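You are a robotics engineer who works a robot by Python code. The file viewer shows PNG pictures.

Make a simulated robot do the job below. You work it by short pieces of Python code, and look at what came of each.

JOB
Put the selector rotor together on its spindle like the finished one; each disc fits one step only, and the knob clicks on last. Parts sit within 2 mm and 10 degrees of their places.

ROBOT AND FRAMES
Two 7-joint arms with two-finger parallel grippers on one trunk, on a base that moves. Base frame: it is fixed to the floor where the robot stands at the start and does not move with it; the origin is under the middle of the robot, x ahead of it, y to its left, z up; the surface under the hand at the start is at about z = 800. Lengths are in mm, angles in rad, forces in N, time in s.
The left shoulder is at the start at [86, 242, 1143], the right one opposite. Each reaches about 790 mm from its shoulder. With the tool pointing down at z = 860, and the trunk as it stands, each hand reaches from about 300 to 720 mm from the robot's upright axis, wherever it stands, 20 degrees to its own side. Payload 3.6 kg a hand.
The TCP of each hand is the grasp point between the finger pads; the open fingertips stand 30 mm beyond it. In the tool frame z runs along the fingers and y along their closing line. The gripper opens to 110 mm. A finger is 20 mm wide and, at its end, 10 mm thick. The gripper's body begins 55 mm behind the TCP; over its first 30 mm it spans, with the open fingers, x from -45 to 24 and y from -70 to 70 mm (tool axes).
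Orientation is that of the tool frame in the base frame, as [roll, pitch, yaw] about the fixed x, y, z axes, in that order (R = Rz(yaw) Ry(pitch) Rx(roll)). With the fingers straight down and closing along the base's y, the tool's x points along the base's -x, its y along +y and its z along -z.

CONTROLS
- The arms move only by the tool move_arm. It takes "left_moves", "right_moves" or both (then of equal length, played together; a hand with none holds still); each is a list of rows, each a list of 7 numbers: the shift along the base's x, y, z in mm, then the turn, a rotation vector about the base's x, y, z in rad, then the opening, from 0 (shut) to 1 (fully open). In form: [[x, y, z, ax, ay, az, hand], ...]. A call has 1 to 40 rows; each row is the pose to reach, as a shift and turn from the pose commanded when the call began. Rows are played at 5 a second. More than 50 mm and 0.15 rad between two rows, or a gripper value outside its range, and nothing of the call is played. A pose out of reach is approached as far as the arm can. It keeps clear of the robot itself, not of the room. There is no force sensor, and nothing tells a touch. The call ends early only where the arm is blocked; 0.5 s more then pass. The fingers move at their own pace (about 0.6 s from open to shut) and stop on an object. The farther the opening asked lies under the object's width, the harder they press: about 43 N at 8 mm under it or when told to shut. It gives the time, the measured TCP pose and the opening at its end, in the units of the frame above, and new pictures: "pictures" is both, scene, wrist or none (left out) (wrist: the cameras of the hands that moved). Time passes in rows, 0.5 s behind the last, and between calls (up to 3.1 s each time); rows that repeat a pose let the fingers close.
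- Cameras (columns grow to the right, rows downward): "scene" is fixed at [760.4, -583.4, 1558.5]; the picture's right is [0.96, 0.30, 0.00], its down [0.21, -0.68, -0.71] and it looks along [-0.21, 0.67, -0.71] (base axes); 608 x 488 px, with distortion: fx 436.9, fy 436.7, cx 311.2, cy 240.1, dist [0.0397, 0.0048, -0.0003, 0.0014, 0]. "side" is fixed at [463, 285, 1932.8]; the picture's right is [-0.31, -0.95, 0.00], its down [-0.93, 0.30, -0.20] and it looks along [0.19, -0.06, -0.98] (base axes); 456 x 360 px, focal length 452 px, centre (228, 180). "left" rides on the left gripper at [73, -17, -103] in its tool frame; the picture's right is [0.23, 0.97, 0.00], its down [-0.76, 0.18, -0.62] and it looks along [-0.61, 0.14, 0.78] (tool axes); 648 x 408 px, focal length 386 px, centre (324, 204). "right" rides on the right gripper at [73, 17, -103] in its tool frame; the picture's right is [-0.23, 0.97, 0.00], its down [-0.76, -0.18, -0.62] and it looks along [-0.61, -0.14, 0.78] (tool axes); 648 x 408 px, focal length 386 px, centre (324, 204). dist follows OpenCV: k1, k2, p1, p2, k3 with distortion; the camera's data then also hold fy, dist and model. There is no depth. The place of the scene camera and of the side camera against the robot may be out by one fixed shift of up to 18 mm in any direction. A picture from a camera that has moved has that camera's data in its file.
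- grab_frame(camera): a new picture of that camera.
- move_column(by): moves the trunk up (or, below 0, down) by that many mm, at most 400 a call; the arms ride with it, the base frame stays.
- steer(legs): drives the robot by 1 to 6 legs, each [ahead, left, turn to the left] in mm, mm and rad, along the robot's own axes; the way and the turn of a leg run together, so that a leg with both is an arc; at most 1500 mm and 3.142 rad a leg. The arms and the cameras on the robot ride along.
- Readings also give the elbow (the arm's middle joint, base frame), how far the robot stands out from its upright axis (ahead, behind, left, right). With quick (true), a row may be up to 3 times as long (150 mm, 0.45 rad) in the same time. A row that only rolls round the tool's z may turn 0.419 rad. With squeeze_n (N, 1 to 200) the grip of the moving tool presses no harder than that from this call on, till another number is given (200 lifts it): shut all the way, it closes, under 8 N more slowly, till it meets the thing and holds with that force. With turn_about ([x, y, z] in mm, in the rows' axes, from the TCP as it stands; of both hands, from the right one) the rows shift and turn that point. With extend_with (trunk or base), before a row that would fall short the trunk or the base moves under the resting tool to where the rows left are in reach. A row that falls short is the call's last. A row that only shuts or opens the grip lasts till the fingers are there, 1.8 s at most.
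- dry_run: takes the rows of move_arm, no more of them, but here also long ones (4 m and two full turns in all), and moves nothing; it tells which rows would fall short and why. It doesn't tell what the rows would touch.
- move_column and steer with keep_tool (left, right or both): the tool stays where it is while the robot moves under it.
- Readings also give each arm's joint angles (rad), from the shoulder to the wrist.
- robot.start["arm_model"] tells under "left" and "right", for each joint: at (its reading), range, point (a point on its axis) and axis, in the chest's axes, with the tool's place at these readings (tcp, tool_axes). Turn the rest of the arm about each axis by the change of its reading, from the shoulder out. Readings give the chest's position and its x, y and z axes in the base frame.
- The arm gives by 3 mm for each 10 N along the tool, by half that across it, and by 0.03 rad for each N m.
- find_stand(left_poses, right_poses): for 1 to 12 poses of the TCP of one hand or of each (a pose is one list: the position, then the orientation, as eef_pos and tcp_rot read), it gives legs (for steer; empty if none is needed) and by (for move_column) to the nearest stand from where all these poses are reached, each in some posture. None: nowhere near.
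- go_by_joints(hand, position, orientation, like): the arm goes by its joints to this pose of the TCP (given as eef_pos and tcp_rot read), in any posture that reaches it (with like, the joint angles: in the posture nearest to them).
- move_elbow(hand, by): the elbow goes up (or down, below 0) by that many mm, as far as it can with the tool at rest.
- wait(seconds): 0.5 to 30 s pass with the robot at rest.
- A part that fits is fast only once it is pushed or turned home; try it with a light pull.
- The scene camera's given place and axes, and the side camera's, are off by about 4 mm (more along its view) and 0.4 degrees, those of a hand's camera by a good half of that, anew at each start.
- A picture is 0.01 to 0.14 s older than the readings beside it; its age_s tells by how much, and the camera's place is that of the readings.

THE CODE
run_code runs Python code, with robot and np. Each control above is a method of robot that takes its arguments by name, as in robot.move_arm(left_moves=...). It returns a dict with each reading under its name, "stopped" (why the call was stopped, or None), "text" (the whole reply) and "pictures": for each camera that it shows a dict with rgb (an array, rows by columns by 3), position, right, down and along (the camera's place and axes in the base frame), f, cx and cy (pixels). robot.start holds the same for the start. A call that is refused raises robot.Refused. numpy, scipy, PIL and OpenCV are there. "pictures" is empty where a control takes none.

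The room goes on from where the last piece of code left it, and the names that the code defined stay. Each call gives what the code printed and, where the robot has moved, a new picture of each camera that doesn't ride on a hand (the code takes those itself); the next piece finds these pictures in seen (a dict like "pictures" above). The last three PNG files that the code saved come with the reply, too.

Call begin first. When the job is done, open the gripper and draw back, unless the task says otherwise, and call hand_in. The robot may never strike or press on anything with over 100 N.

Request:
begin()

```text
The code runs in /workdir/runs/start0.
clock: 0.0
left_eef_pos: [354.2, 270.7, 1105.5]
left_tcp_rot: [-3.141, -0.001, -3.14]
left_finger_gap: 109.9
left_joint angles: [2.255, 1.155, -1.545, 2.26, 2.861, -2.267, 1.984]
left_elbow: [219.2, 513.9, 1218.8]
right_eef_pos: [407.5, -59.2, 1097.5]
right_tcp_rot: [-3.141, -0.002, 3.141]
right_finger_gap: 110.1
right_joint angles: [2.26, 0.422, -1.66, 1.906, -1.693, 1.868, -2.281]
right_elbow: [349.4, -346.0, 1284.3]
trunk travel left (down, up): [-260.0, 503.0]
robot x, y, heading: [0.6, 0.4, -0.002]
stands out: [467.0, 271.0, 579.0, 401.0]
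chest position: [68.5, -0.7, 1147.1]
chest axes: [[0.9825, 0.0, -0.1861], [0.0, 1.0, -0.0001], [0.1861, 0.0001, 0.9825]]
at 0 s; pictures: scene, side
```

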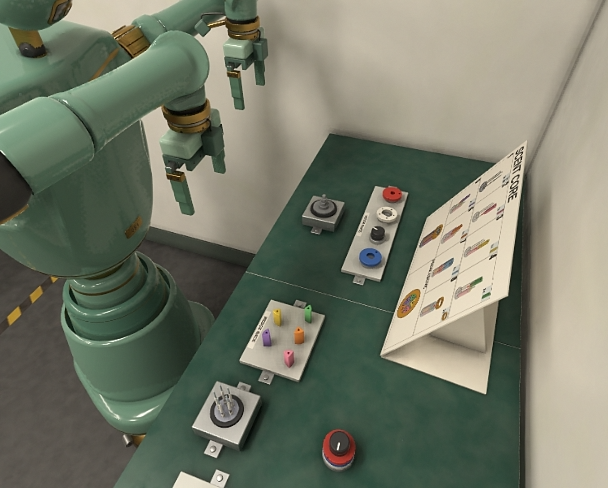

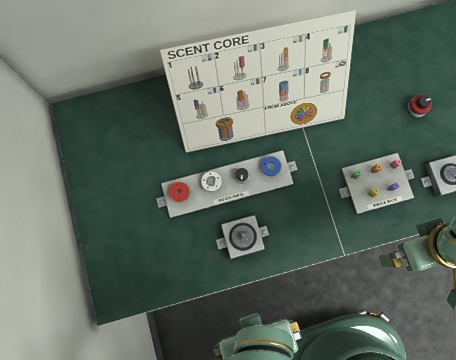

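```python
from PIL import Image
import json
print(robot.start.keys())
print(robot.start['text'])
for k,v in robot.start['pictures'].items():
    print(k,{a:b for a,b in v.items() if a!='rgb'})
print(robot.start['arm_model'])
def save(p,name,scale=2,crop=None):
    im=Image.fromarray(np.asarray(p['rgb']).astype(np.uint8))
    if crop: im=im.crop(crop)
    im=im.resize((int(im.width*scale),int(im.height*scale)),Image.LANCZOS)
    im.save(name)
save(robot.start['pictures']['scene'],'a.png',2.5)
save(robot.start['pictures']['side'],'b.png',3)
r=robot.grab_frame(camera='left')
print(r.keys())
save(r['pictures']['left'],'c.png',2)
```

```text
dict_keys(['stopped', 'text', 'clock', 'left_eef_pos', 'left_tcp_rot', 'left_finger_gap', 'left_joint angles', 'left_elbow', 'right_eef_pos', 'right_tcp_rot', 'right_finger_gap', 'right_joint angles', 'right_elbow', 'trunk travel left (down, up)', 'robot x, y, heading', 'stands out', 'chest position', 'chest axes', 'pictures', 'arm_model'])
clock: 0.0
left_eef_pos: [354.2, 270.7, 1105.5]
left_tcp_rot: [-3.141, -0.001, -3.14]
left_finger_gap: 109.9
left_joint angles: [2.255, 1.155, -1.545, 2.26, 2.861, -2.267, 1.984]
left_elbow: [219.2, 513.9, 1218.8]
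right_eef_pos: [407.5, -59.2, 1097.5]
right_tcp_rot: [-3.141, -0.002, 3.141]
right_finger_gap: 110.1
right_joint angles: [2.26, 0.422, -1.66, 1.906, -1.693, 1.868, -2.281]
right_elbow: [349.4, -346.0, 1284.3]
trunk travel left (down, up): [-260.0, 503.0]
robot x, y, heading: [0.6, 0.4, -0.002]
stands out: [467.0, 271.0, 579.0, 401.0]
chest position: [68.5, -0.7, 1147.1]
chest axes: [[0.9825, 0.0, -0.1861], [0.0, 1.0, -0.0001], [0.1861, 0.0001, 0.9825]]
scene {'position': array([ 760.4, -583.4, 1558.5]), 'right': array([0.9554, 0.2952, 0.    ]), 'down': array([ 0.2093, -0.6775, -0.7051]), 'along': array([-0.2081,  0.6737, -0.7091]), 'f': 436.9, 'cx': 311.2, 'cy': 240.1, 'fy': 436.7, 'dist': array([ 0.0397,  0.0048, -0.0003,  0.0014,  0.    ]), 'model': 'radial', 'age_s': 0.031}
right {'position': array([ 334.7,  -41.9, 1200.2]), 'right': array([ 2.273e-01,  9.738e-01, -9.000e-04]), 'down': array([ 0.7618, -0.1772,  0.6231]), 'along': array([ 0.6066, -0.1424, -0.7822]), 'f': 386.5, 'cx': 324.0, 'cy': 204.0, 'age_s': 0.049}
left {'position': array([ 280.3,  253.8, 1208.2]), 'right': array([-2.302e-01,  9.731e-01, -9.000e-04]), 'down': array([0.7603, 0.1804, 0.624 ]), 'along': array([ 0.6073,  0.143 , -0.7815]), 'f': 386.5, 'cx': 324.0, 'cy': 204.0, 'age_s': 0.032}
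side {'position': array([ 463. ,  285. , 1932.8]), 'right': array([-0.3069, -0.9517,  0.    ]), 'down': array([-0.9317,  0.3004, -0.2043]), 'along': array([ 0.1944, -0.0627, -0.9789]), 'f': 451.5, 'cx': 228.0, 'cy': 180.0, 'age_s': 0.042}
{'left': {'at': [2.25427, 1.15541, -1.54427, 2.2602, 2.8599, -2.26753, 1.98426], 'range': [[-1.15192, 2.96706], [-0.40143, 2.56563], [-2.56563, 2.56563], [0.03491, 2.51327], [-2.86234, 2.86234], [-2.86234, 2.86234], [-3.00197, 3.00197]], 'point': [[19.4, 173.6, 0.2], [19.3, 241.6, 0.2], [48.6, 327.2, 24.1], [137.1, 515.3, 97.3], [187.9, 446.1, 141.7], [253.5, 271.1, 200.3], [263.8, 271.1, 146.3]], 'axis': [[0.0, -1.0, -0.0001], [-0.632, -0.0001, 0.775], [-0.3127, -0.9149, -0.2551], [0.6505, -0.0106, -0.7594], [-0.3351, 0.8933, -0.2995], [-0.8727, 0.3475, 0.3429], [-0.1869, 0.0006, 0.9824]], 'slides': [False, False, False, False, False, False, False], 'tcp': [289.0, 271.0, 13.7], 'tool_axes': [[-0.9824, -0.001, -0.1869], [-0.0008, 1.0, -0.0008], [0.1869, -0.0006, -0.9824]]}, 'right': {'at': [2.25933, 0.42202, -1.65911, 1.90503, -1.69332, 1.8668, -2.28097], 'range': [[-1.15192, 2.96706], [-0.40143, 2.56563], [-2.56563, 2.56563], [0.03491, 2.51327], [-2.86234, 2.86234], [-2.86234, 2.86234], [-3.00197, 3.00197]], 'point': [[19.4, -173.8, 0.2], [19.4, -241.8, 0.2], [85.3, -280.2, 54.4], [249.9, -343.2, 186.7], [283.8, -254.2, 203.6], [307.2, -59.8, 201.8], [317.4, -59.8, 147.7]], 'axis': [[0.0, -1.0, -0.0001], [0.6358, 0.0001, -0.7718], [0.7041, -0.4097, 0.58], [-0.6055, 0.0804, 0.7918], [0.1194, 0.9928, -0.0095], [-0.5524, 0.5644, -0.6135], [0.1857, 0.0, -0.9826]], 'slides': [False, False, False, False, False, False, False], 'tcp': [342.5, -59.8, 15.1], 'tool_axes': [[-0.9826, -0.0003, -0.1857], [-0.0003, 1.0, -0.0001], [0.1857, 0.0, -0.9826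]]}}
dict_keys(['stopped', 'text', 'taken', 'pictures'])
at 0 s; pictures: a.png, b.png, c.png
```

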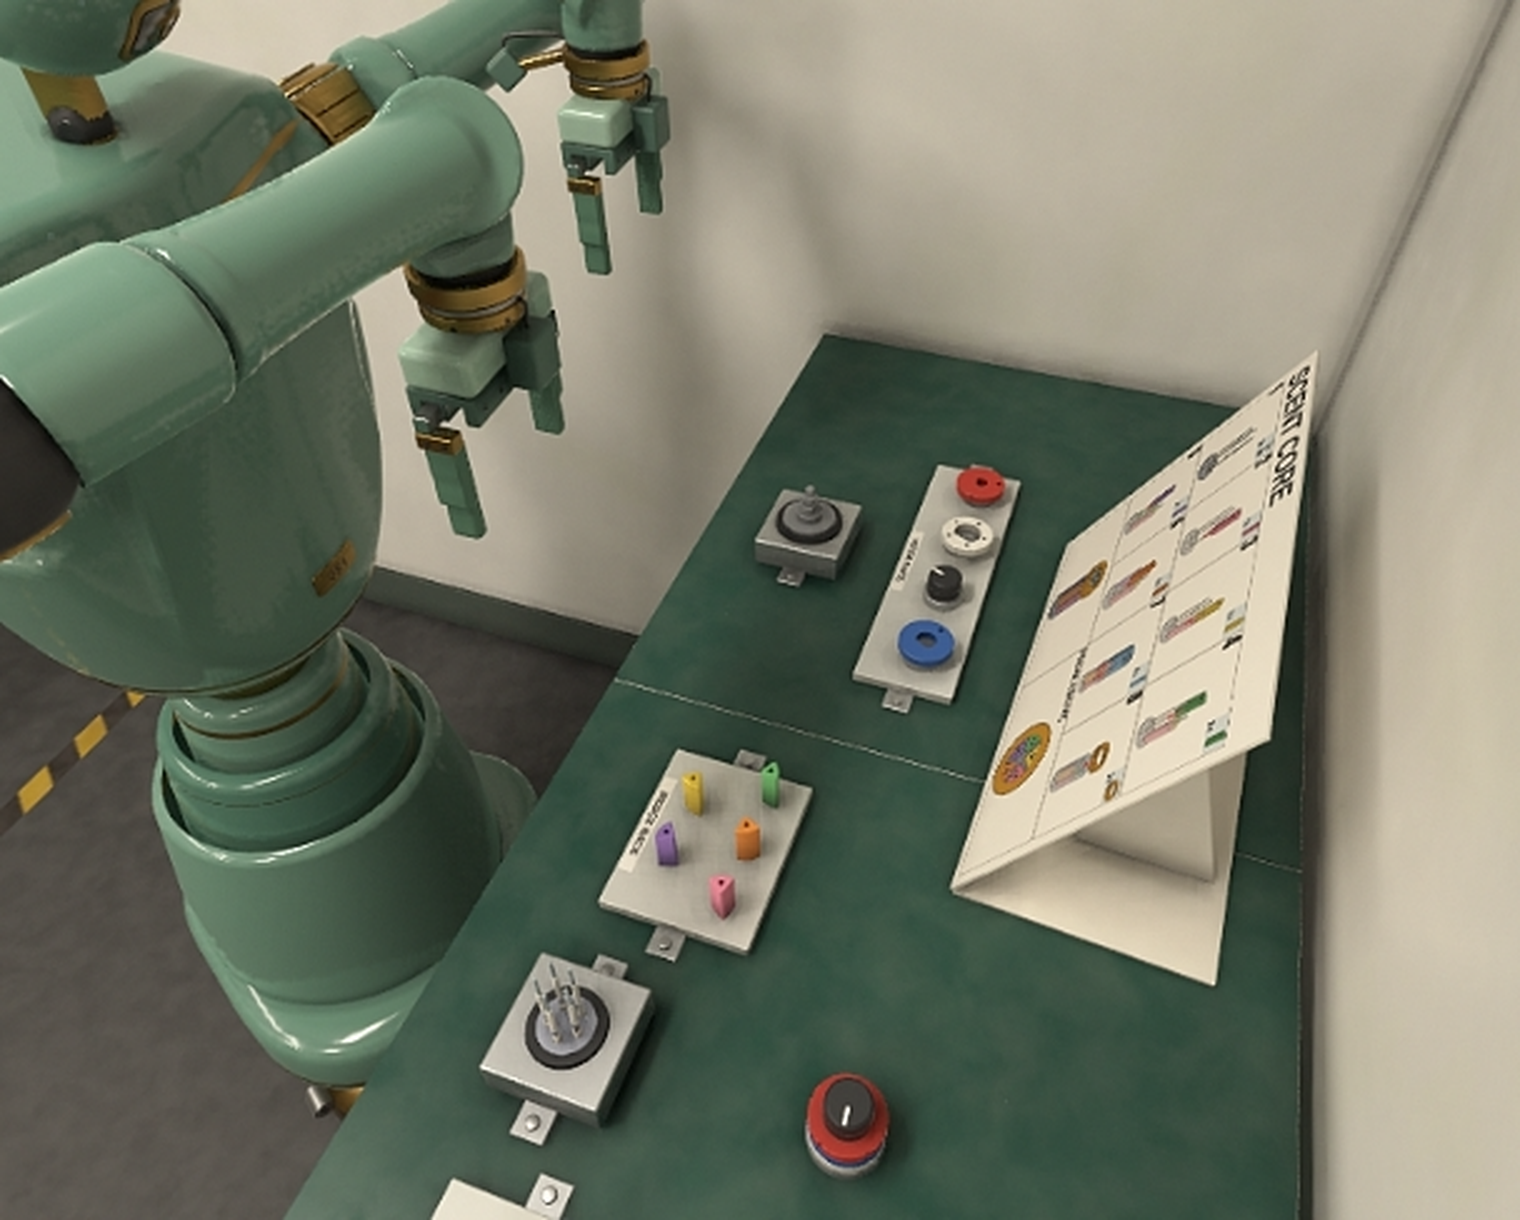

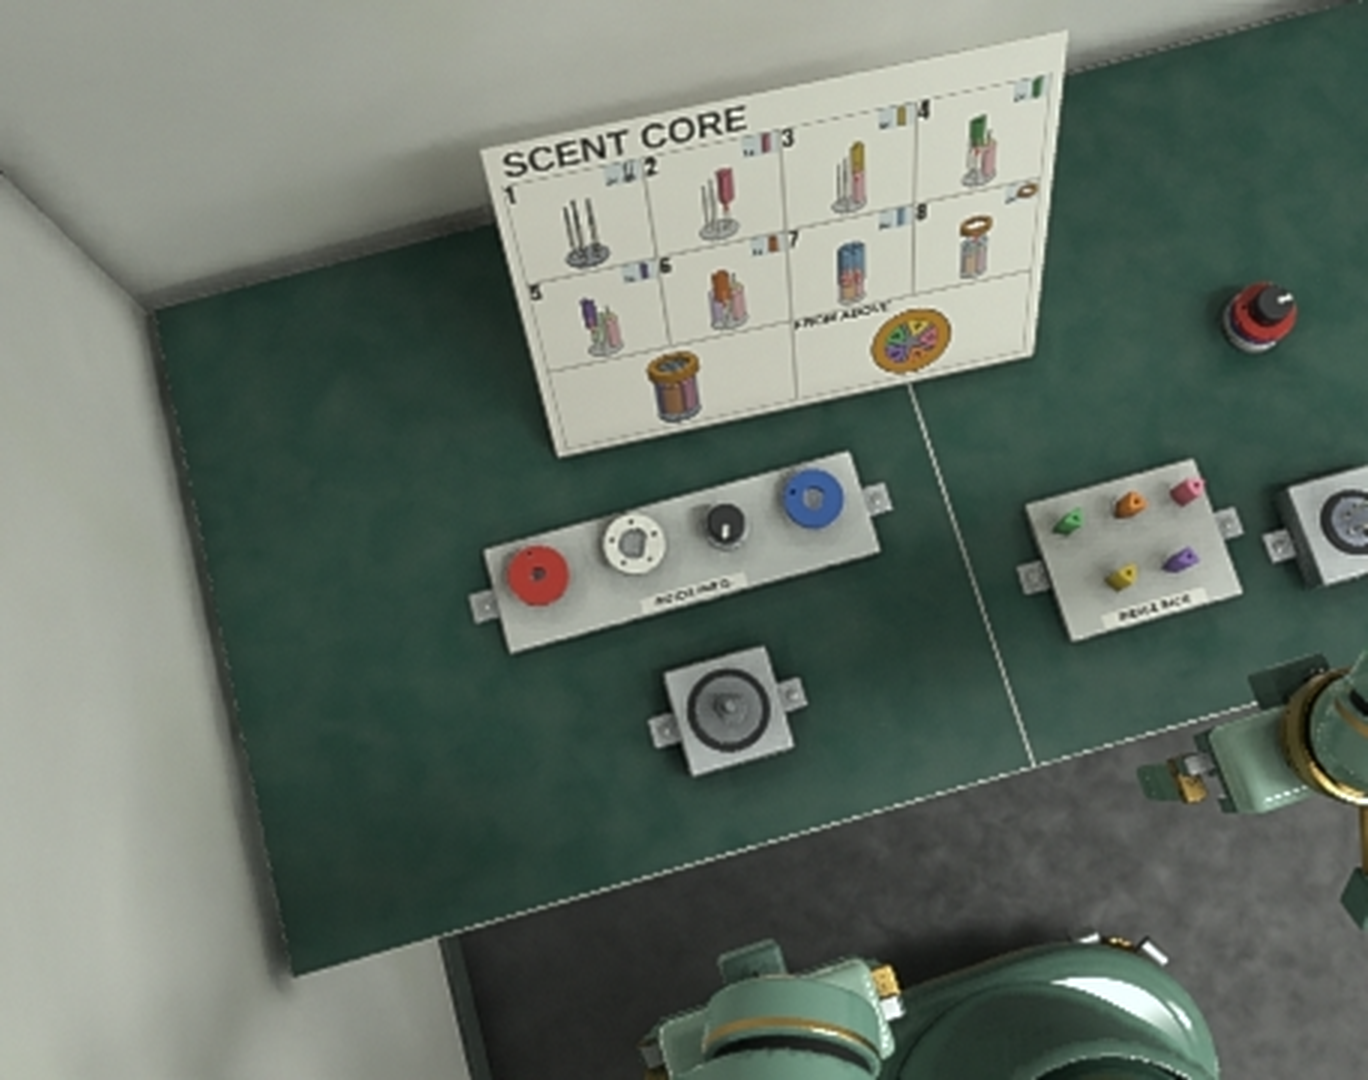

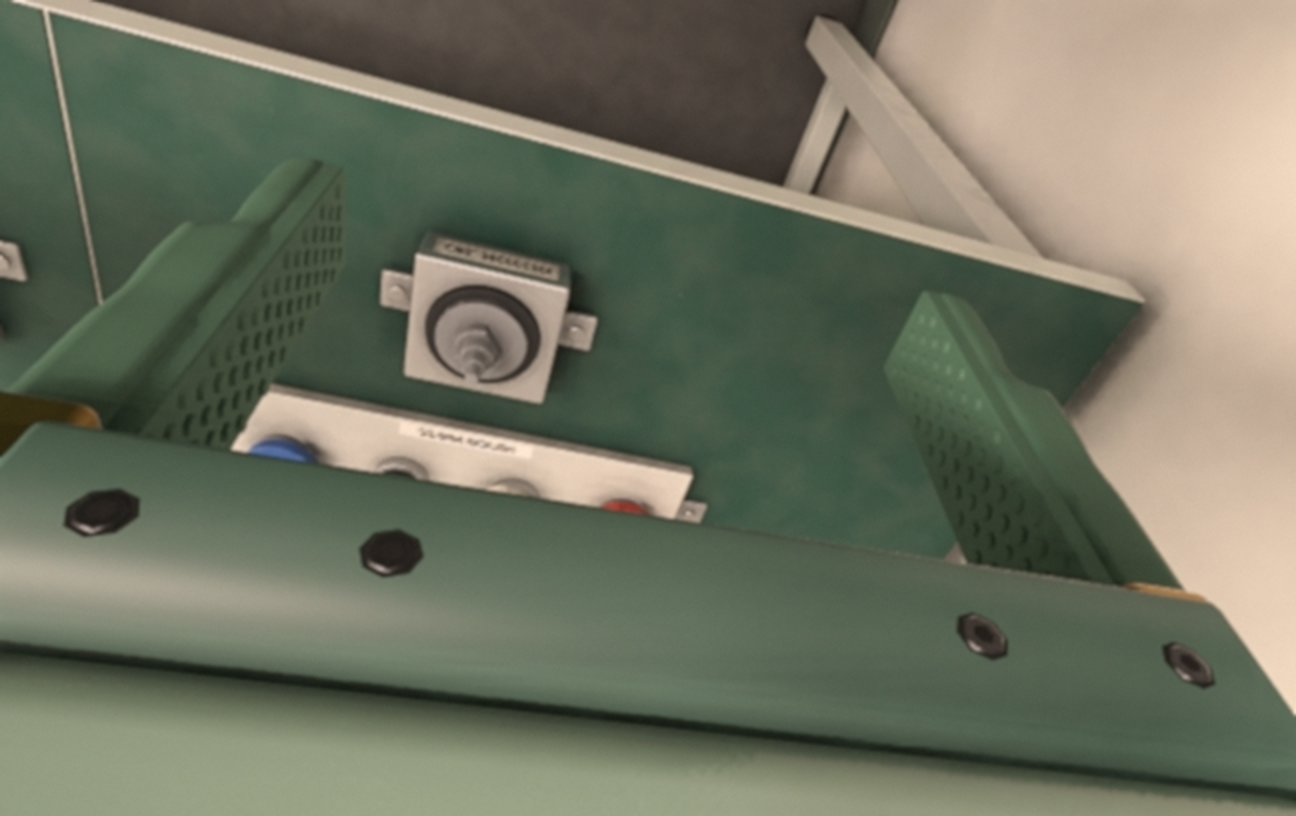

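```python
import cv2
from scipy.spatial.transform import Rotation as Rot
from scipy.optimize import least_squares
np.set_printoptions(precision=2,suppress=True,linewidth=160)
def ray(p,u,v):
    x=(u-p['cx'])/p['f']; y=(v-p['cy'])/p.get('fy',p['f'])
    if 'dist' in p and p['dist'] is not None:
        K=np.array([[p['f'],0,p['cx']],[0,p.get('fy',p['f']),p['cy']],[0,0,1]])
        x,y=cv2.undistortPoints(np.array([[[u,v]]],float),K,np.array(p['dist'],float))[0,0]
    d=x*np.array(p['right'])+y*np.array(p['down'])+np.array(p['along'])
    return np.array(p['position'],float),d/np.linalg.norm(d)
def onz(p,u,v,z):
    o,d=ray(p,u,v); return o+d*(z-o[2])/d[2]
def proj(p,X):
    X=np.atleast_2d(X)-np.array(p['position'])
    z=X@np.array(p['along']); x=X@np.array(p['right'])/z; y=X@np.array(p['down'])/z
    if 'dist' in p and p['dist'] is not None:
        k1,k2,p1,p2,k3=p['dist']; r2=x*x+y*y; g=1+k1*r2+k2*r2**2+k3*r2**3
        x,y=x*g+2*p1*x*y+p2*(r2+2*x*x), y*g+p1*(r2+2*y*y)+2*p2*x*y
    return np.stack([p['cx']+p['f']*x,p['cy']+p.get('fy',p['f'])*y],-1)
def tri(obs):
    A=np.zeros((3,3));b=np.zeros(3)
    rs=[ray(*o) for o in obs]
    for o,d in rs:
        M=np.eye(3)-np.outer(d,d);A+=M;b+=M@o
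    X=np.linalg.solve(A,b)
    return X,[round(float(np.linalg.norm(np.cross(X-o,d))),2) for o,d in rs]
S=robot.start['pictures']
sc,sd,lf=S['scene'],S['side'],r['pictures']['left']
for n,a,b in [('red',(981,483),(538,574)),('white',(967,533),(633,543)),('knob',(944,576),(725,524)),('blue',(926,639),(813,497)),('spindle',(810,490),(729,706)),('model',(849,1102),(1274,301)),('corner',(826,336),(296,975))]:
    print(n,tri([(sc,a[0]/2.5,a[1]/2.5),(sd,b[0]/3,b[1]/3)]))
print(tri([(sc,810/2.5,490/2.5),(sd,729/3,706/3),(lf,473/2,374/2)]))
save(sc,'a.png',8,(290,170,420,290))
save(sc,'b.png',10,(300,410,380,485))
save(sd,'c.png',10,(385,75,455,135))
```

```text
red (array([695.59, 339.07, 827.53]), [3.37, 3.37])
white (array([696.07, 256.15, 827.91]), [3.07, 3.07])
knob (array([686.61, 179.05, 836.31]), [3.43, 3.43])
blue (array([686.82, 100.77, 829.02]), [2.8, 2.8])
spindle (array([540.24, 225.12, 870.44]), [3.29, 3.29])
model (array([ 723.  , -321.46,  853.36]), [2.34, 2.34])
corner (array([448.82, 620.31, 794.36]), [4.45, 4.45])
(array([540.34, 221.99, 872.7 ]), [4.01, 4.09, 3.57])
at 0 s; pictures: a.png, b.png, c.png
```

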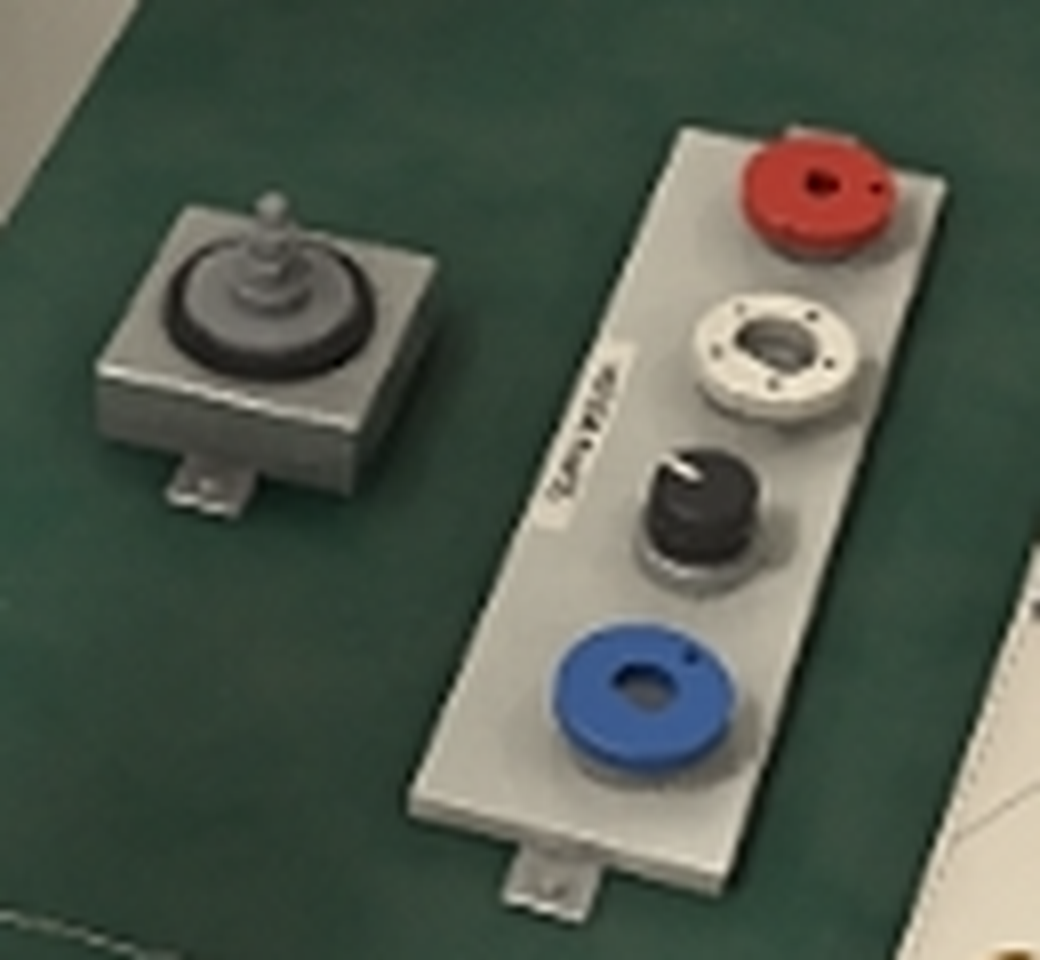

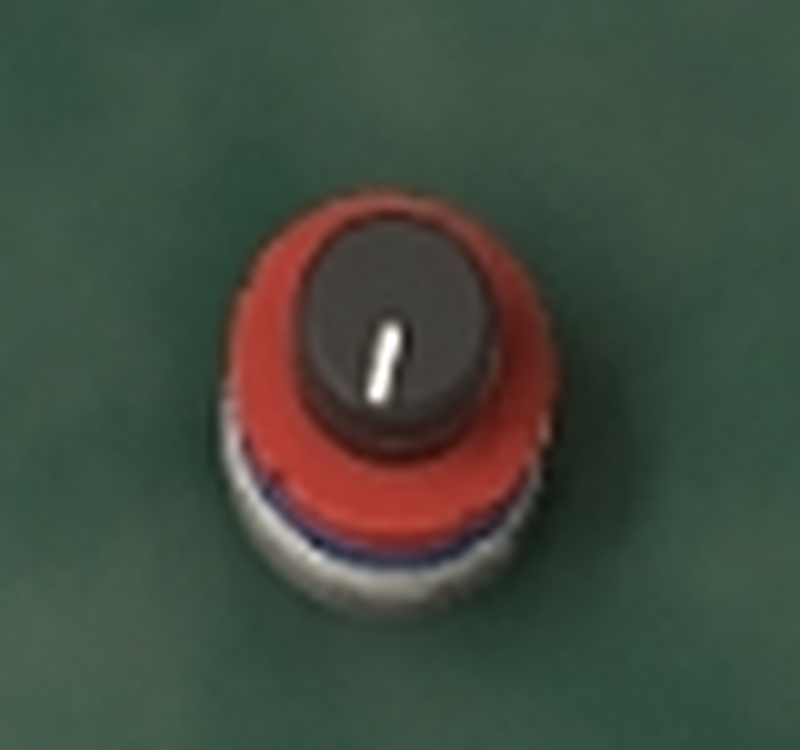

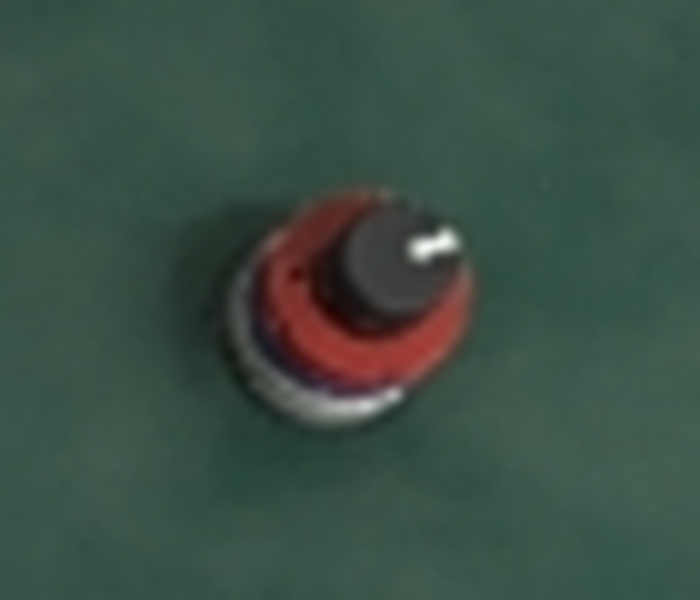

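```python
def Rdown(yaw=0.0,tilt=0.0):
    # yaw 0 : tool x = -base x ; tilt>0: about tool y such that camera looks more straight down
    R0=np.array([[-1,0,0],[0,1,0],[0,0,-1.]])
    return Rot.from_euler('z',yaw).as_matrix()@Rot.from_euler('y',tilt).as_matrix()@R0
def pose(p,R): return [float(x) for x in p]+[float(x) for x in Rot.from_matrix(R).as_euler('xyz')]
L=[pose([696,339,850],Rdown()),pose([687,100,850],Rdown()),pose([540,222,870],Rdown()),pose([540,222,960],Rdown()),pose([720,339,950],Rdown(0,0.3))]
print(robot.find_stand(left_poses=L)['text'])
print(robot.find_stand(left_poses=L,right_poses=[pose([723,-321,900],Rdown())])['text'])
for n,a,b in [('boardBL',(1066,541),(557,457)),('boardBR',(952,889),(1032,356)),('boardTL',(1316,352),(482,150)),('boardTR',(1270,740),(1068,31)),('edge',(616,680),(1033,766))]:
    print(n,tri([(sc,a[0]/2.5,a[1]/2.5),(sd,b[0]/3,b[1]/3)]))
print(onz(sd,1085/3,937/3,100),onz(sd,1085/3,937/3,200))
```

```text
legs: [[225.0, 75.0, 0.0]]
by: 0.0
legs: [[225.0, 75.0, 0.0]]
by: 0.0
boardBL (array([792.39, 295.11, 808.81]), [3.35, 3.35])
boardBR (array([ 754.92, -127.44,  803.23]), [4.41, 4.41])
boardTL (array([ 944.14,  278.37, 1067.25]), [2.49, 2.49])
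boardTR (array([ 906.55, -142.68, 1067.08]), [4.06, 4.06])
edge (array([421.5 ,  -2.72, 796.32]), [3.8, 3.8])
[ 163.87 -167.39  100.  ] [ 180.19 -142.71  200.  ]
at 0 s; pictures: scene, side
```

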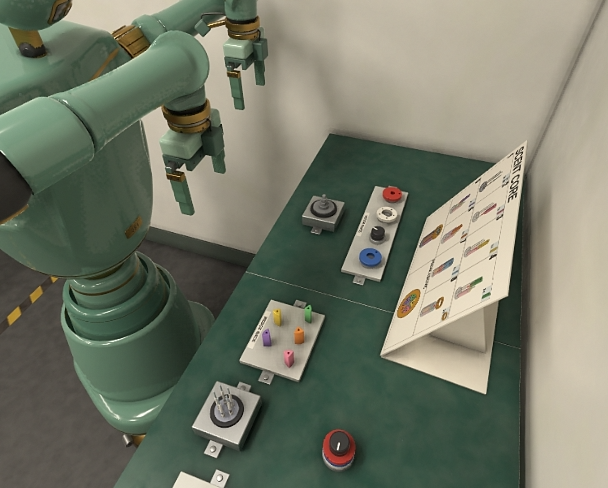

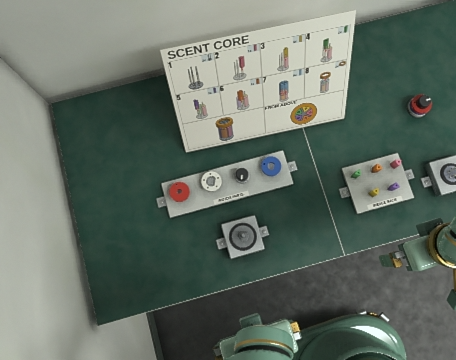

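```python
AM=robot.start['arm_model']
last=robot.start
def fk(hand,q,cp=None,ca=None):
    m=AM[hand]
    if cp is None: cp=np.array(last['chest position']); ca=np.array(last['chest axes'])
    R=np.eye(3);t=np.zeros(3);pts=[]
    for i in range(7):
        a=np.array(m['axis'][i]);a=a/np.linalg.norm(a);p=np.array(m['point'][i])
        pts.append(R@p+t)
        Ri=Rot.from_rotvec(a*(q[i]-m['at'][i])).as_matrix()
        t=R@(p-Ri@p)+t;R=R@Ri
    P=R@np.array(m['tcp'])+t;T=R@np.array(m['tool_axes']).T
    C=np.array(ca).T
    return cp+C@P,C@T,[cp+C@p for p in pts]
for h in ['left','right']:
    P,T,pts=fk(h,last[h+'_joint angles']);print(P,last[h+'_eef_pos']);print(T);print(np.array(pts))
def ik(hand,p,R,q0,cp=None,ca=None,w=0.3):
    rg=np.array(AM[hand]['range']);q0=np.clip(q0,rg[:,0]+1e-3,rg[:,1]-1e-3)
    def f(q):
        P,T,_=fk(hand,q,cp,ca)
        return np.r_[P-p,200*Rot.from_matrix(T@R.T).as_rotvec(),w*(q-q0)]
    s=least_squares(f,q0,bounds=(rg[:,0],rg[:,1]))
    return s.x,np.linalg.norm(s.fun[:6])
rng=np.random.default_rng(0)
cp=np.array(last['chest position'])+[140,0,0];ca=np.array(last['chest axes'])
rg=np.array(AM['left']['range'])
for tgt in [[540,222,880],[696,339,850]]:
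    print(tgt)
    for i in range(14):
        q,e=ik('left',np.array(tgt),Rdown(),rng.uniform(rg[:,0],rg[:,1]),cp,ca)
        if e<1: print(q,fk('left',q,cp,ca)[2][3])
    q,e=ik('left',np.array(tgt),Rdown(),np.array(last['left_joint angles']),cp,ca);print('near',q,e,fk('left',q,cp,ca)[2][3])
```

```text
[ 354.82  270.11 1106.8 ] [354.2, 270.7, 1105.5]
[[-1. -0. -0.]
 [-0.  1. -0.]
 [ 0. -0. -1.]]
[[  87.6   172.9  1143.67]
 [  87.5   240.9  1143.68]
 [ 120.75  326.49 1161.74]
 [ 221.36  514.55 1217.26]
 [ 279.53  445.34 1251.42]
 [ 354.88  270.32 1296.75]
 [ 354.89  270.29 1241.77]]
[ 407.45  -60.82 1098.04] [407.5, -59.2, 1097.5]
[[-1. -0. -0.]
 [-0.  1. -0.]
 [ 0. -0. -1.]]
[[  87.6  -174.5  1143.7 ]
 [  87.6  -242.5  1143.71]
 [ 162.4  -280.89 1184.75]
 [ 348.69 -343.88 1284.21]
 [ 385.1  -254.85 1294.41]
 [ 407.66  -60.44 1288.04]
 [ 407.57  -60.55 1232.99]]
[540, 222, 880]
[ 1.16  0.94 -1.15  2.21 -2.62  2.12 -2.69] [ 405.35  476.28 1037.9 ]
[ 1.51  0.98 -1.55  2.21 -2.37  1.82 -2.47] [ 419.42  483.95 1095.55]
[-0.74  2.57  0.48  2.21 -1.69  0.84 -2.07] [ 458.84  399.55 1283.71]
[ 2.34  0.66 -2.57  2.21 -1.78  0.97 -2.1 ] [ 455.07  420.31 1262.99]
[ 1.22  0.95 -1.21  2.21  1.97 -2.07  1.89] [ 407.89  478.6  1047.88]
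[-0.74  2.57  0.48  2.21  1.89 -0.84  1.51] [ 458.88  399.53 1283.67]
near [ 1.58  0.98 -1.64  2.21  1.91 -1.76  1.79] 0.0009735704523038802 [ 422.3   483.74 1107.56]
[696, 339, 850]
[ 1.88 -0.4   2.11  1.44  1.02  1.3   1.81] [ 524.16  142.02 1164.31]
[ 0.84  0.36 -0.11  1.44  1.7  -2.86  1.37] [429.12 346.3  928.15]
[ 0.98  0.68 -0.62  1.44  1.77 -2.31  1.23] [425.15 424.27 983.91]
[ 0.91 -0.09  0.44  1.44  1.44  2.86  1.36] [454.42 225.35 928.1 ]
[ 0.91 -0.09  0.44  1.44  1.44  2.86  1.36] [454.42 225.34 928.11]
[-1.15  2.37  0.84  1.44  2.18 -1.22  0.87] [ 464.71  442.74 1179.6 ]
[ 1.88 -0.4   2.11  1.44  1.02  1.3   1.81] [ 524.16  142.01 1164.32]
[ 1.06  0.75 -0.78  1.44 -2.86  2.18  2.82] [ 426.56  438.49 1003.85]
near [ 1.58  0.89 -1.63  1.44  1.97 -1.63  1.05] 0.0011279323873680516 [ 442.98  464.75 1102.67]
at 0 s; pictures: none, as the robot has not moved
```

```python
last=robot.steer(legs=[[130,0,0]])
print(last['text'])
```

```text
clock: 2.3
left_eef_pos: [485.5, 271.9, 1106.7]
left_tcp_rot: [-3.141, -0.001, 3.141]
left_finger_gap: 109.9
left_joint angles: [2.255, 1.155, -1.545, 2.26, 2.861, -2.267, 1.984]
left_elbow: [351.8, 513.1, 1217.5]
right_eef_pos: [538.5, -59.4, 1098.3]
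right_tcp_rot: [-3.141, -0.002, 3.141]
right_finger_gap: 110.1
right_joint angles: [2.258, 0.422, -1.66, 1.904, -1.693, 1.866, -2.281]
right_elbow: [478.5, -344.2, 1284.8]
trunk travel left (down, up): [-260.0, 503.0]
robot x, y, heading: [129.6, -0.9, 0.003]
stands out: [466.0, 276.0, 579.0, 401.0]
chest position: [198.1, 1.2, 1147.2]
chest axes: [[0.9827, 0.0, -0.1854], [0.0, 1.0, -0.0001], [0.1854, 0.0001, 0.9827]]
at 2 s; pictures: scene, side
```

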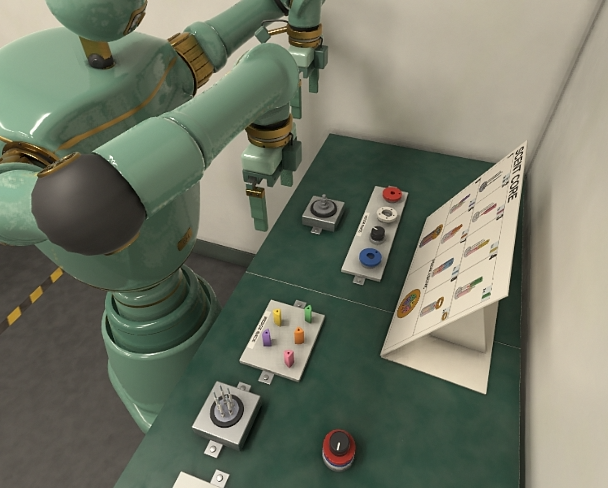

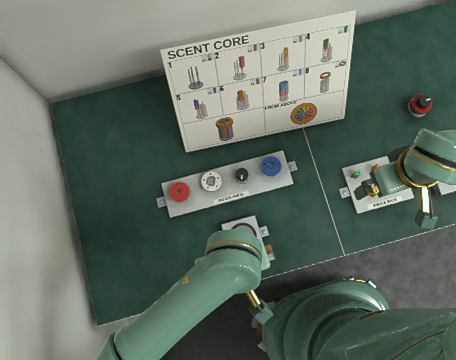

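```python
def RM(e): return Rot.from_euler('xyz',e).as_matrix()
cmd={h:[np.array(last[h+'_eef_pos'],float),RM(last[h+'_tcp_rot']),1.0] for h in ['left','right']}
def meas(h): return np.array(last[h+'_eef_pos'],float),RM(last[h+'_tcp_rot'])
def mkrows(h,p,R,g,step,rstep,hold):
    p0,R0,g0=cmd[h]
    d=p-p0;rv=Rot.from_matrix(R@R0.T).as_rotvec()
    n=int(max(1,np.ceil(np.linalg.norm(d)/step),np.ceil(np.linalg.norm(rv)/rstep)))
    rows=[[*map(float,d*(i/n)),*map(float,rv*(i/n)),float(g)] for i in range(1,n+1)]
    return rows+[rows[-1]]*hold
def goto(h,p=None,R=None,g=None,step=25,rstep=0.1,hold=1,quiet=False,dry=False,**kw):
    global last
    p0,R0,g0=cmd[h]
    p=p0 if p is None else np.array(p,float);R=R0 if R is None else R;g=g0 if g is None else g
    rows=mkrows(h,p,R,g,step,rstep,hold)
    if dry:
        print(robot.dry_run(**{h+'_moves':rows})['text']);return
    last=robot.move_arm(**{h+'_moves':rows},**kw)
    mp,mR=meas(h)
    cmd[h]=[p,R,g]
    if last['stopped']:
        print('STOPPED',last['stopped']);print(last['text'])
        cmd[h]=[mp,mR,g]
        raise RuntimeError('stopped')
    if not quiet: print(h,'t',last['clock'],'pos',mp,'err',mp-p,'roterr(deg)',np.degrees(Rot.from_matrix(mR@R.T).as_rotvec()),'gap',last[h+'_finger_gap'],'q',last[h+'_joint angles'],'elb',last[h+'_elbow'])
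    return last
shots={}
def snap(h,name):
    p=robot.grab_frame(camera=h)['pictures'][h]
    p=dict(p)
    if h in('left','right'): p['tcp'],p['R']=meas(h);p['gap']=last[h+'_finger_gap']
    shots[name]=p
    return p
def zoom(p,X,name,half=70,scale=6,flip=False):
    u,v=proj(p,X)[0];u=int(round(u));v=int(round(v))
    im=Image.fromarray(np.asarray(p['rgb']).astype(np.uint8)).crop((u-half,v-half,u+half,v+half)).resize((2*half*scale,2*half*scale),Image.BICUBIC)
    if name: im.save(name)
    print('crop origin',u-half,v-half,'scale',scale)
    return im
goto('right',[660,-321,1060],Rdown())
goto('right',[705,-321,920],Rdown())
p=snap('right','m0');save(p,'a.png',2)
goto('left',[530,222,1060],Rdown())
goto('left',[530,222,935],Rdown())
p=snap('left','s0');save(p,'b.png',2)
```

```text
right t 5.4 pos [ 648.8 -301.6 1062. ] err [-11.2  19.4   2. ] roterr(deg) [-0.09  0.   -0.26] gap 110.1 q [2.482, 0.812, -2.269, 1.663, -1.621, 1.698, -3.011] elb [400.9, -451.4, 1285.0]
right t 7.2 pos [ 694.3 -301.   920.8] err [-10.7  20.    0.8] roterr(deg) [-0.09  0.   -0.15] gap 110.1 q [2.089, 0.742, -2.201, 1.487, -1.686, 1.426, -2.932] elb [453.3, -433.9, 1208.1]
left t 8.4 pos [ 529.1  221.6 1057.9] err [-0.9 -0.4 -2.1] roterr(deg) [-0.03  0.11  0.09] gap 109.9 q [2.058, 0.962, -1.539, 2.18, 2.588, -2.096, 1.957] elb [410.0, 479.7, 1204.8]
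left t 10.0 pos [530.2 220.4 934.8] err [ 0.2 -1.6 -0.2] roterr(deg) [-0.03  0.06 -0.03] gap 109.9 q [1.709, 0.988, -1.581, 2.248, 2.117, -1.876, 1.861] elb [412.0, 486.9, 1134.3]
at 10 s; pictures: scene, side, a.png, b.png
```

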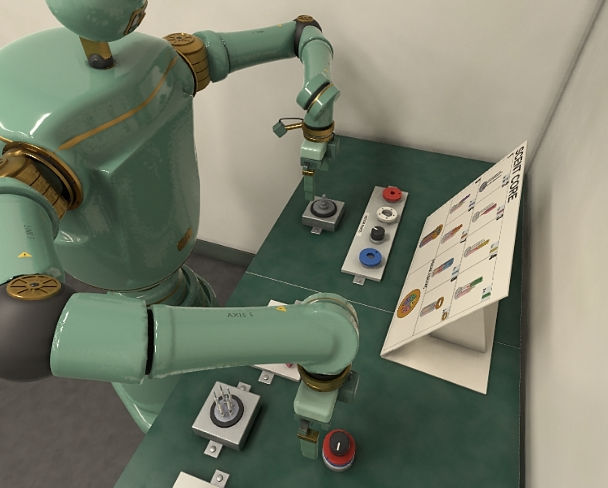

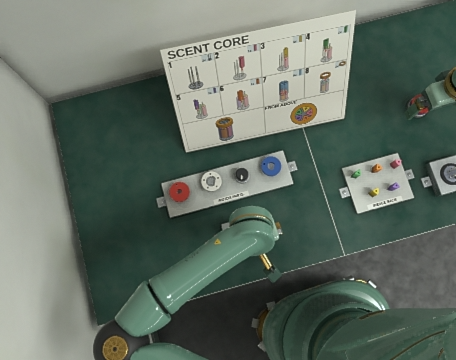

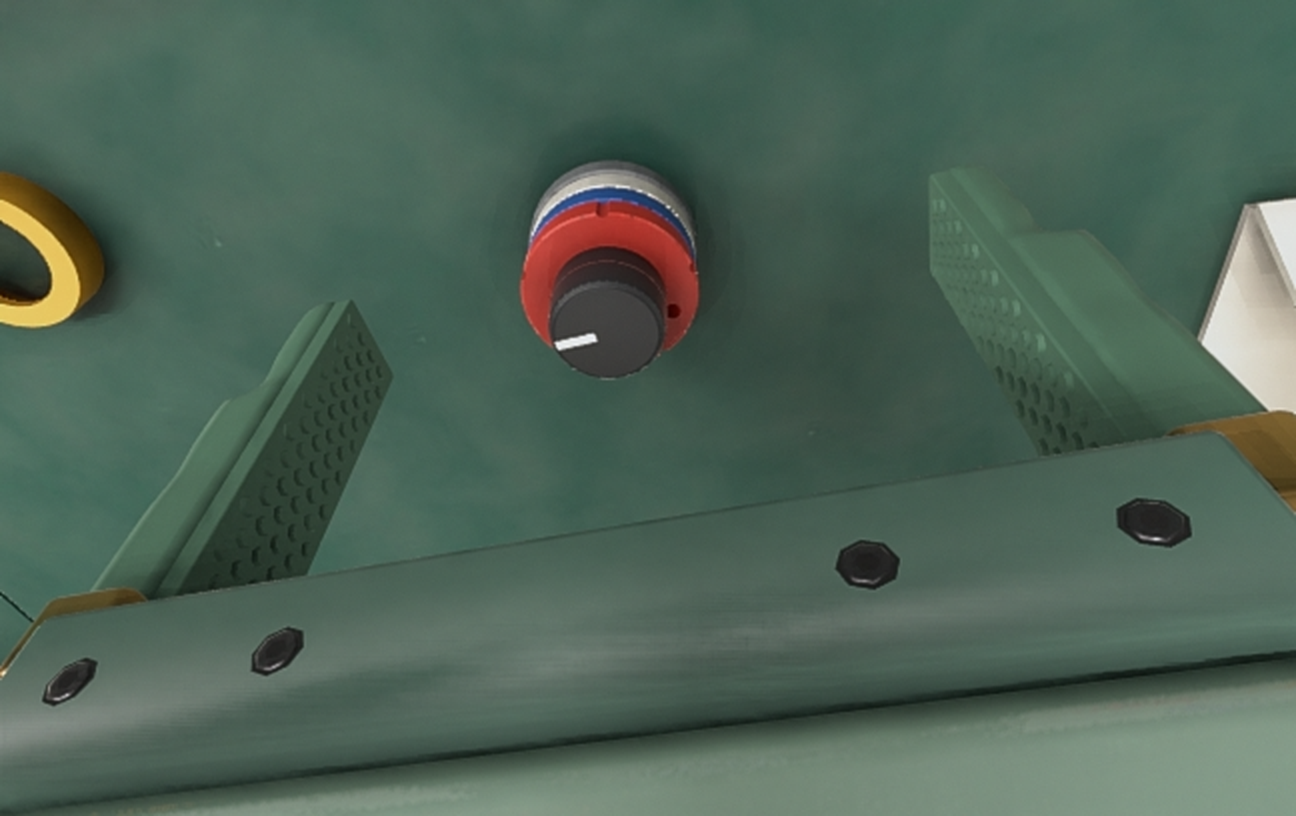

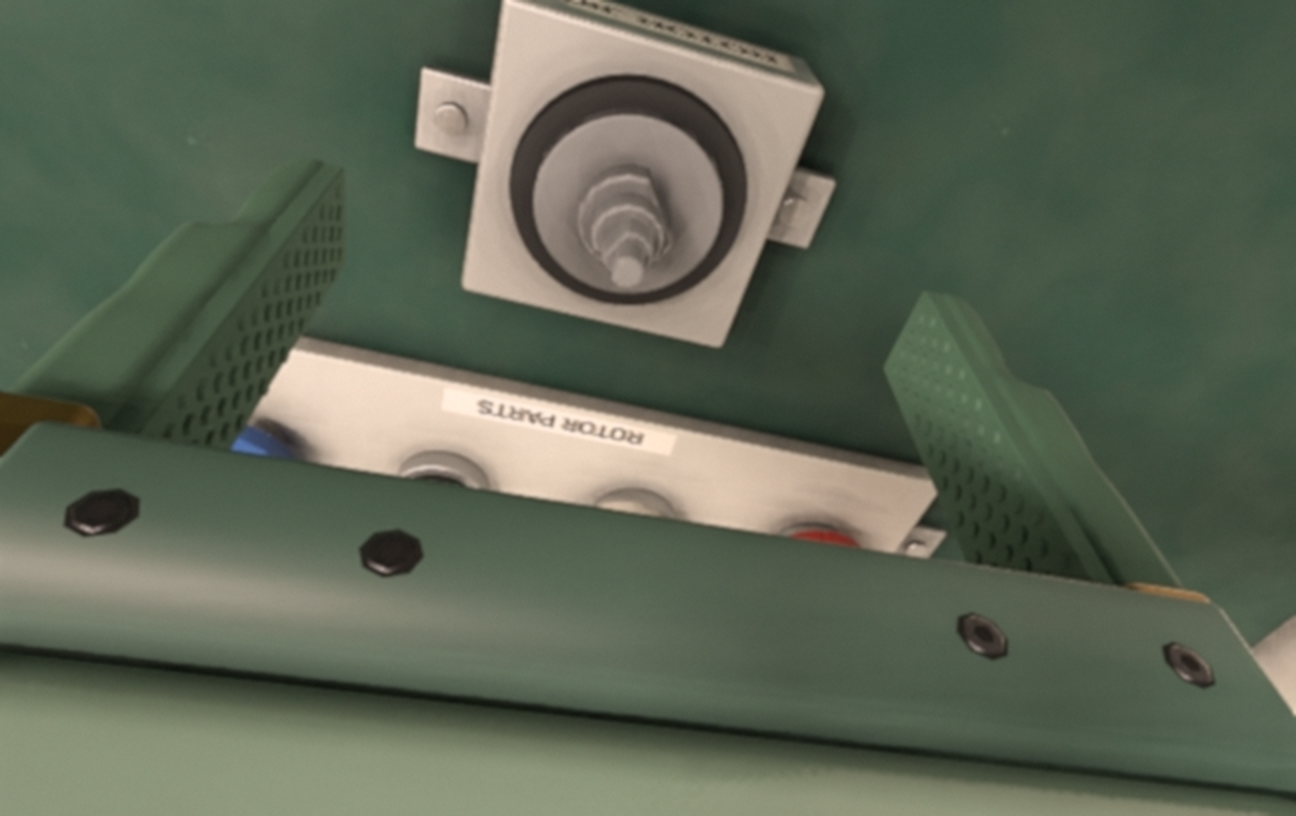

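```python
cmd['right'][0]=meas('right')[0]
save(shots['s0'],'a.png',8,(250,30,380,160))
save(shots['m0'],'b.png',8,(245,70,365,200))
```

```text
at 10 s; pictures: a.png, b.png
```

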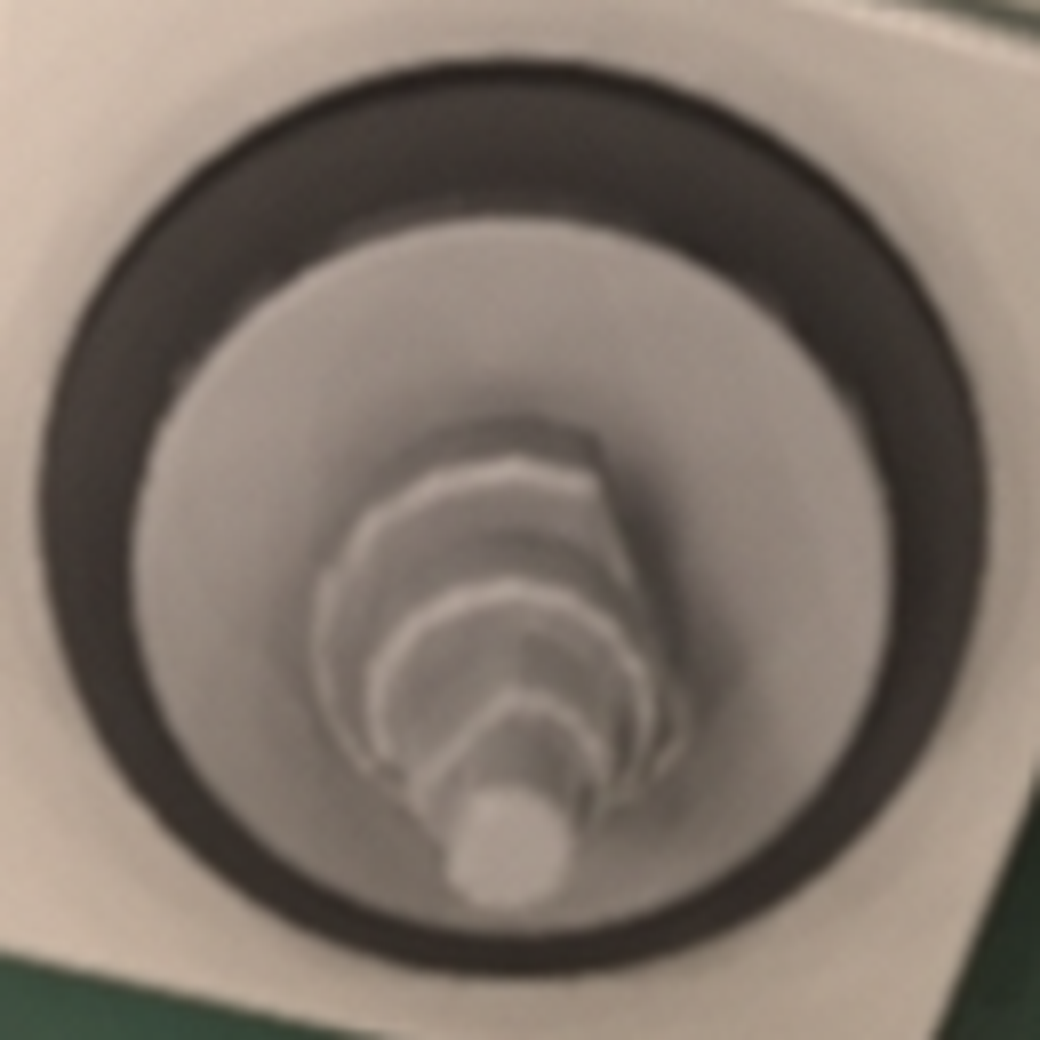

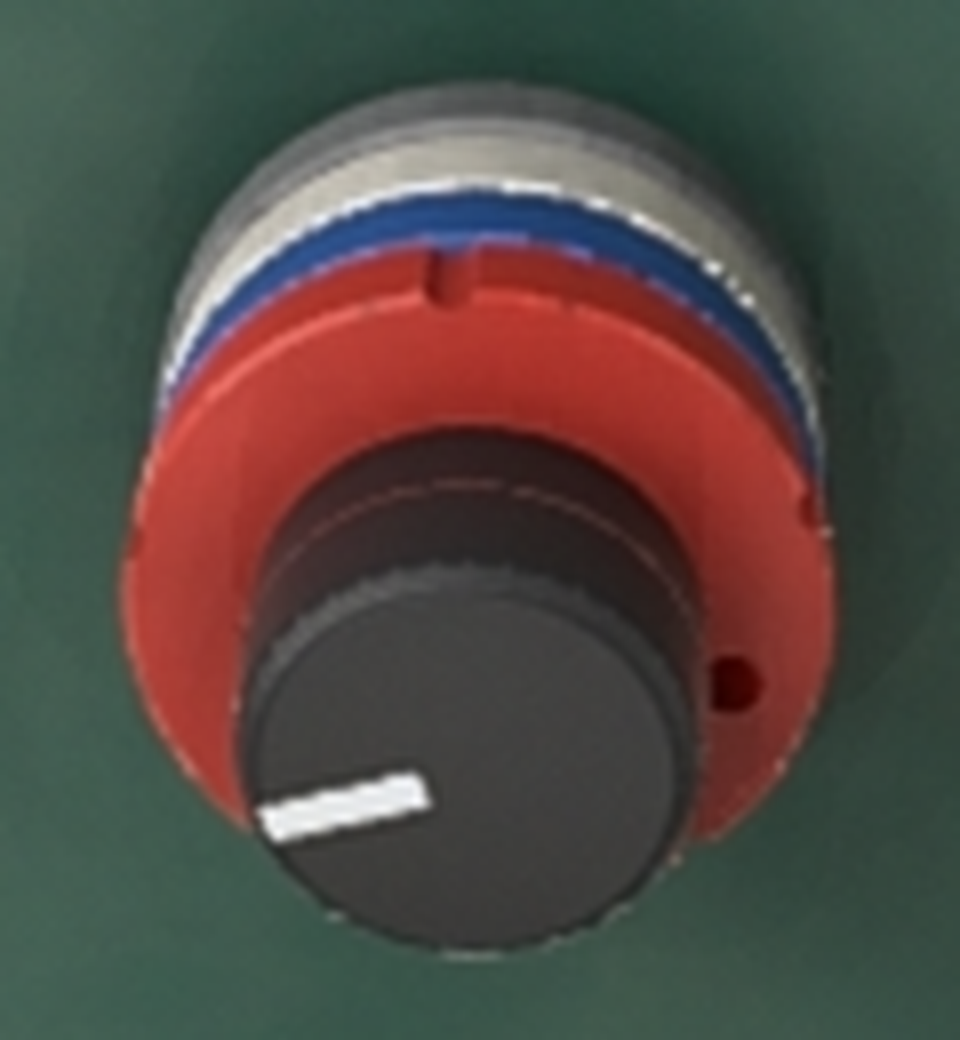

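```python
def sync(h):
    mp,mR=meas(h)
    if np.linalg.norm(mp-cmd[h][0])>4 or np.linalg.norm(Rot.from_matrix(mR@cmd[h][1].T).as_rotvec())>0.02:
        print('resync',h); cmd[h][0]=mp;cmd[h][1]=mR
goto('right',[715,-321,900],Rdown(-0.7));sync('right')
p=snap('right','m1');save(p,'a.png',2)
goto('right',[715,-325,900],Rdown(-1.5));sync('right')
p=snap('right','m2');save(p,'b.png',2)
goto('right',[680,-321,915],Rdown(-0.3));sync('right')
goto('right',[660,-305,872],Rdown(-0.3,-0.55));sync('right')
p=snap('right','m3');save(p,'c.png',2)
```

```text
right t 12.1 pos [ 714.1 -322.7  900. ] err [-0.9 -1.7  0. ] roterr(deg) [-0.47 -0.06 -0.03] gap 110.1 q [2.002, 0.723, -2.171, 1.346, -1.689, 1.419, -2.33] elb [465.8, -427.2, 1185.6]
right t 14.4 pos [ 715.6 -325.7  901.3] err [ 0.6 -0.7  1.3] roterr(deg) [-0.4   0.01 -0.21] gap 110.1 q [1.984, 0.735, -2.136, 1.335, -1.717, 1.449, -1.55] elb [460.8, -432.3, 1180.4]
right t 17.1 pos [ 678.4 -322.1  917.6] err [-1.6 -1.1  2.6] roterr(deg) [-0.28 -0.39 -0.09] gap 110.1 q [2.124, 0.817, -2.234, 1.564, -1.712, 1.408, -2.627] elb [441.5, -453.5, 1206.7]
right t 18.8 pos [ 660.1 -305.7  874.6] err [ 0.1 -0.7  2.6] roterr(deg) [ 0.08 -0.33 -0.38] gap 110.1 q [1.986, 0.948, -2.251, 2.028, -2.646, 1.225, -1.791] elb [415.4, -482.1, 1176.7]
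at 19 s; pictures: scene, side, a.png, b.png, c.png
```

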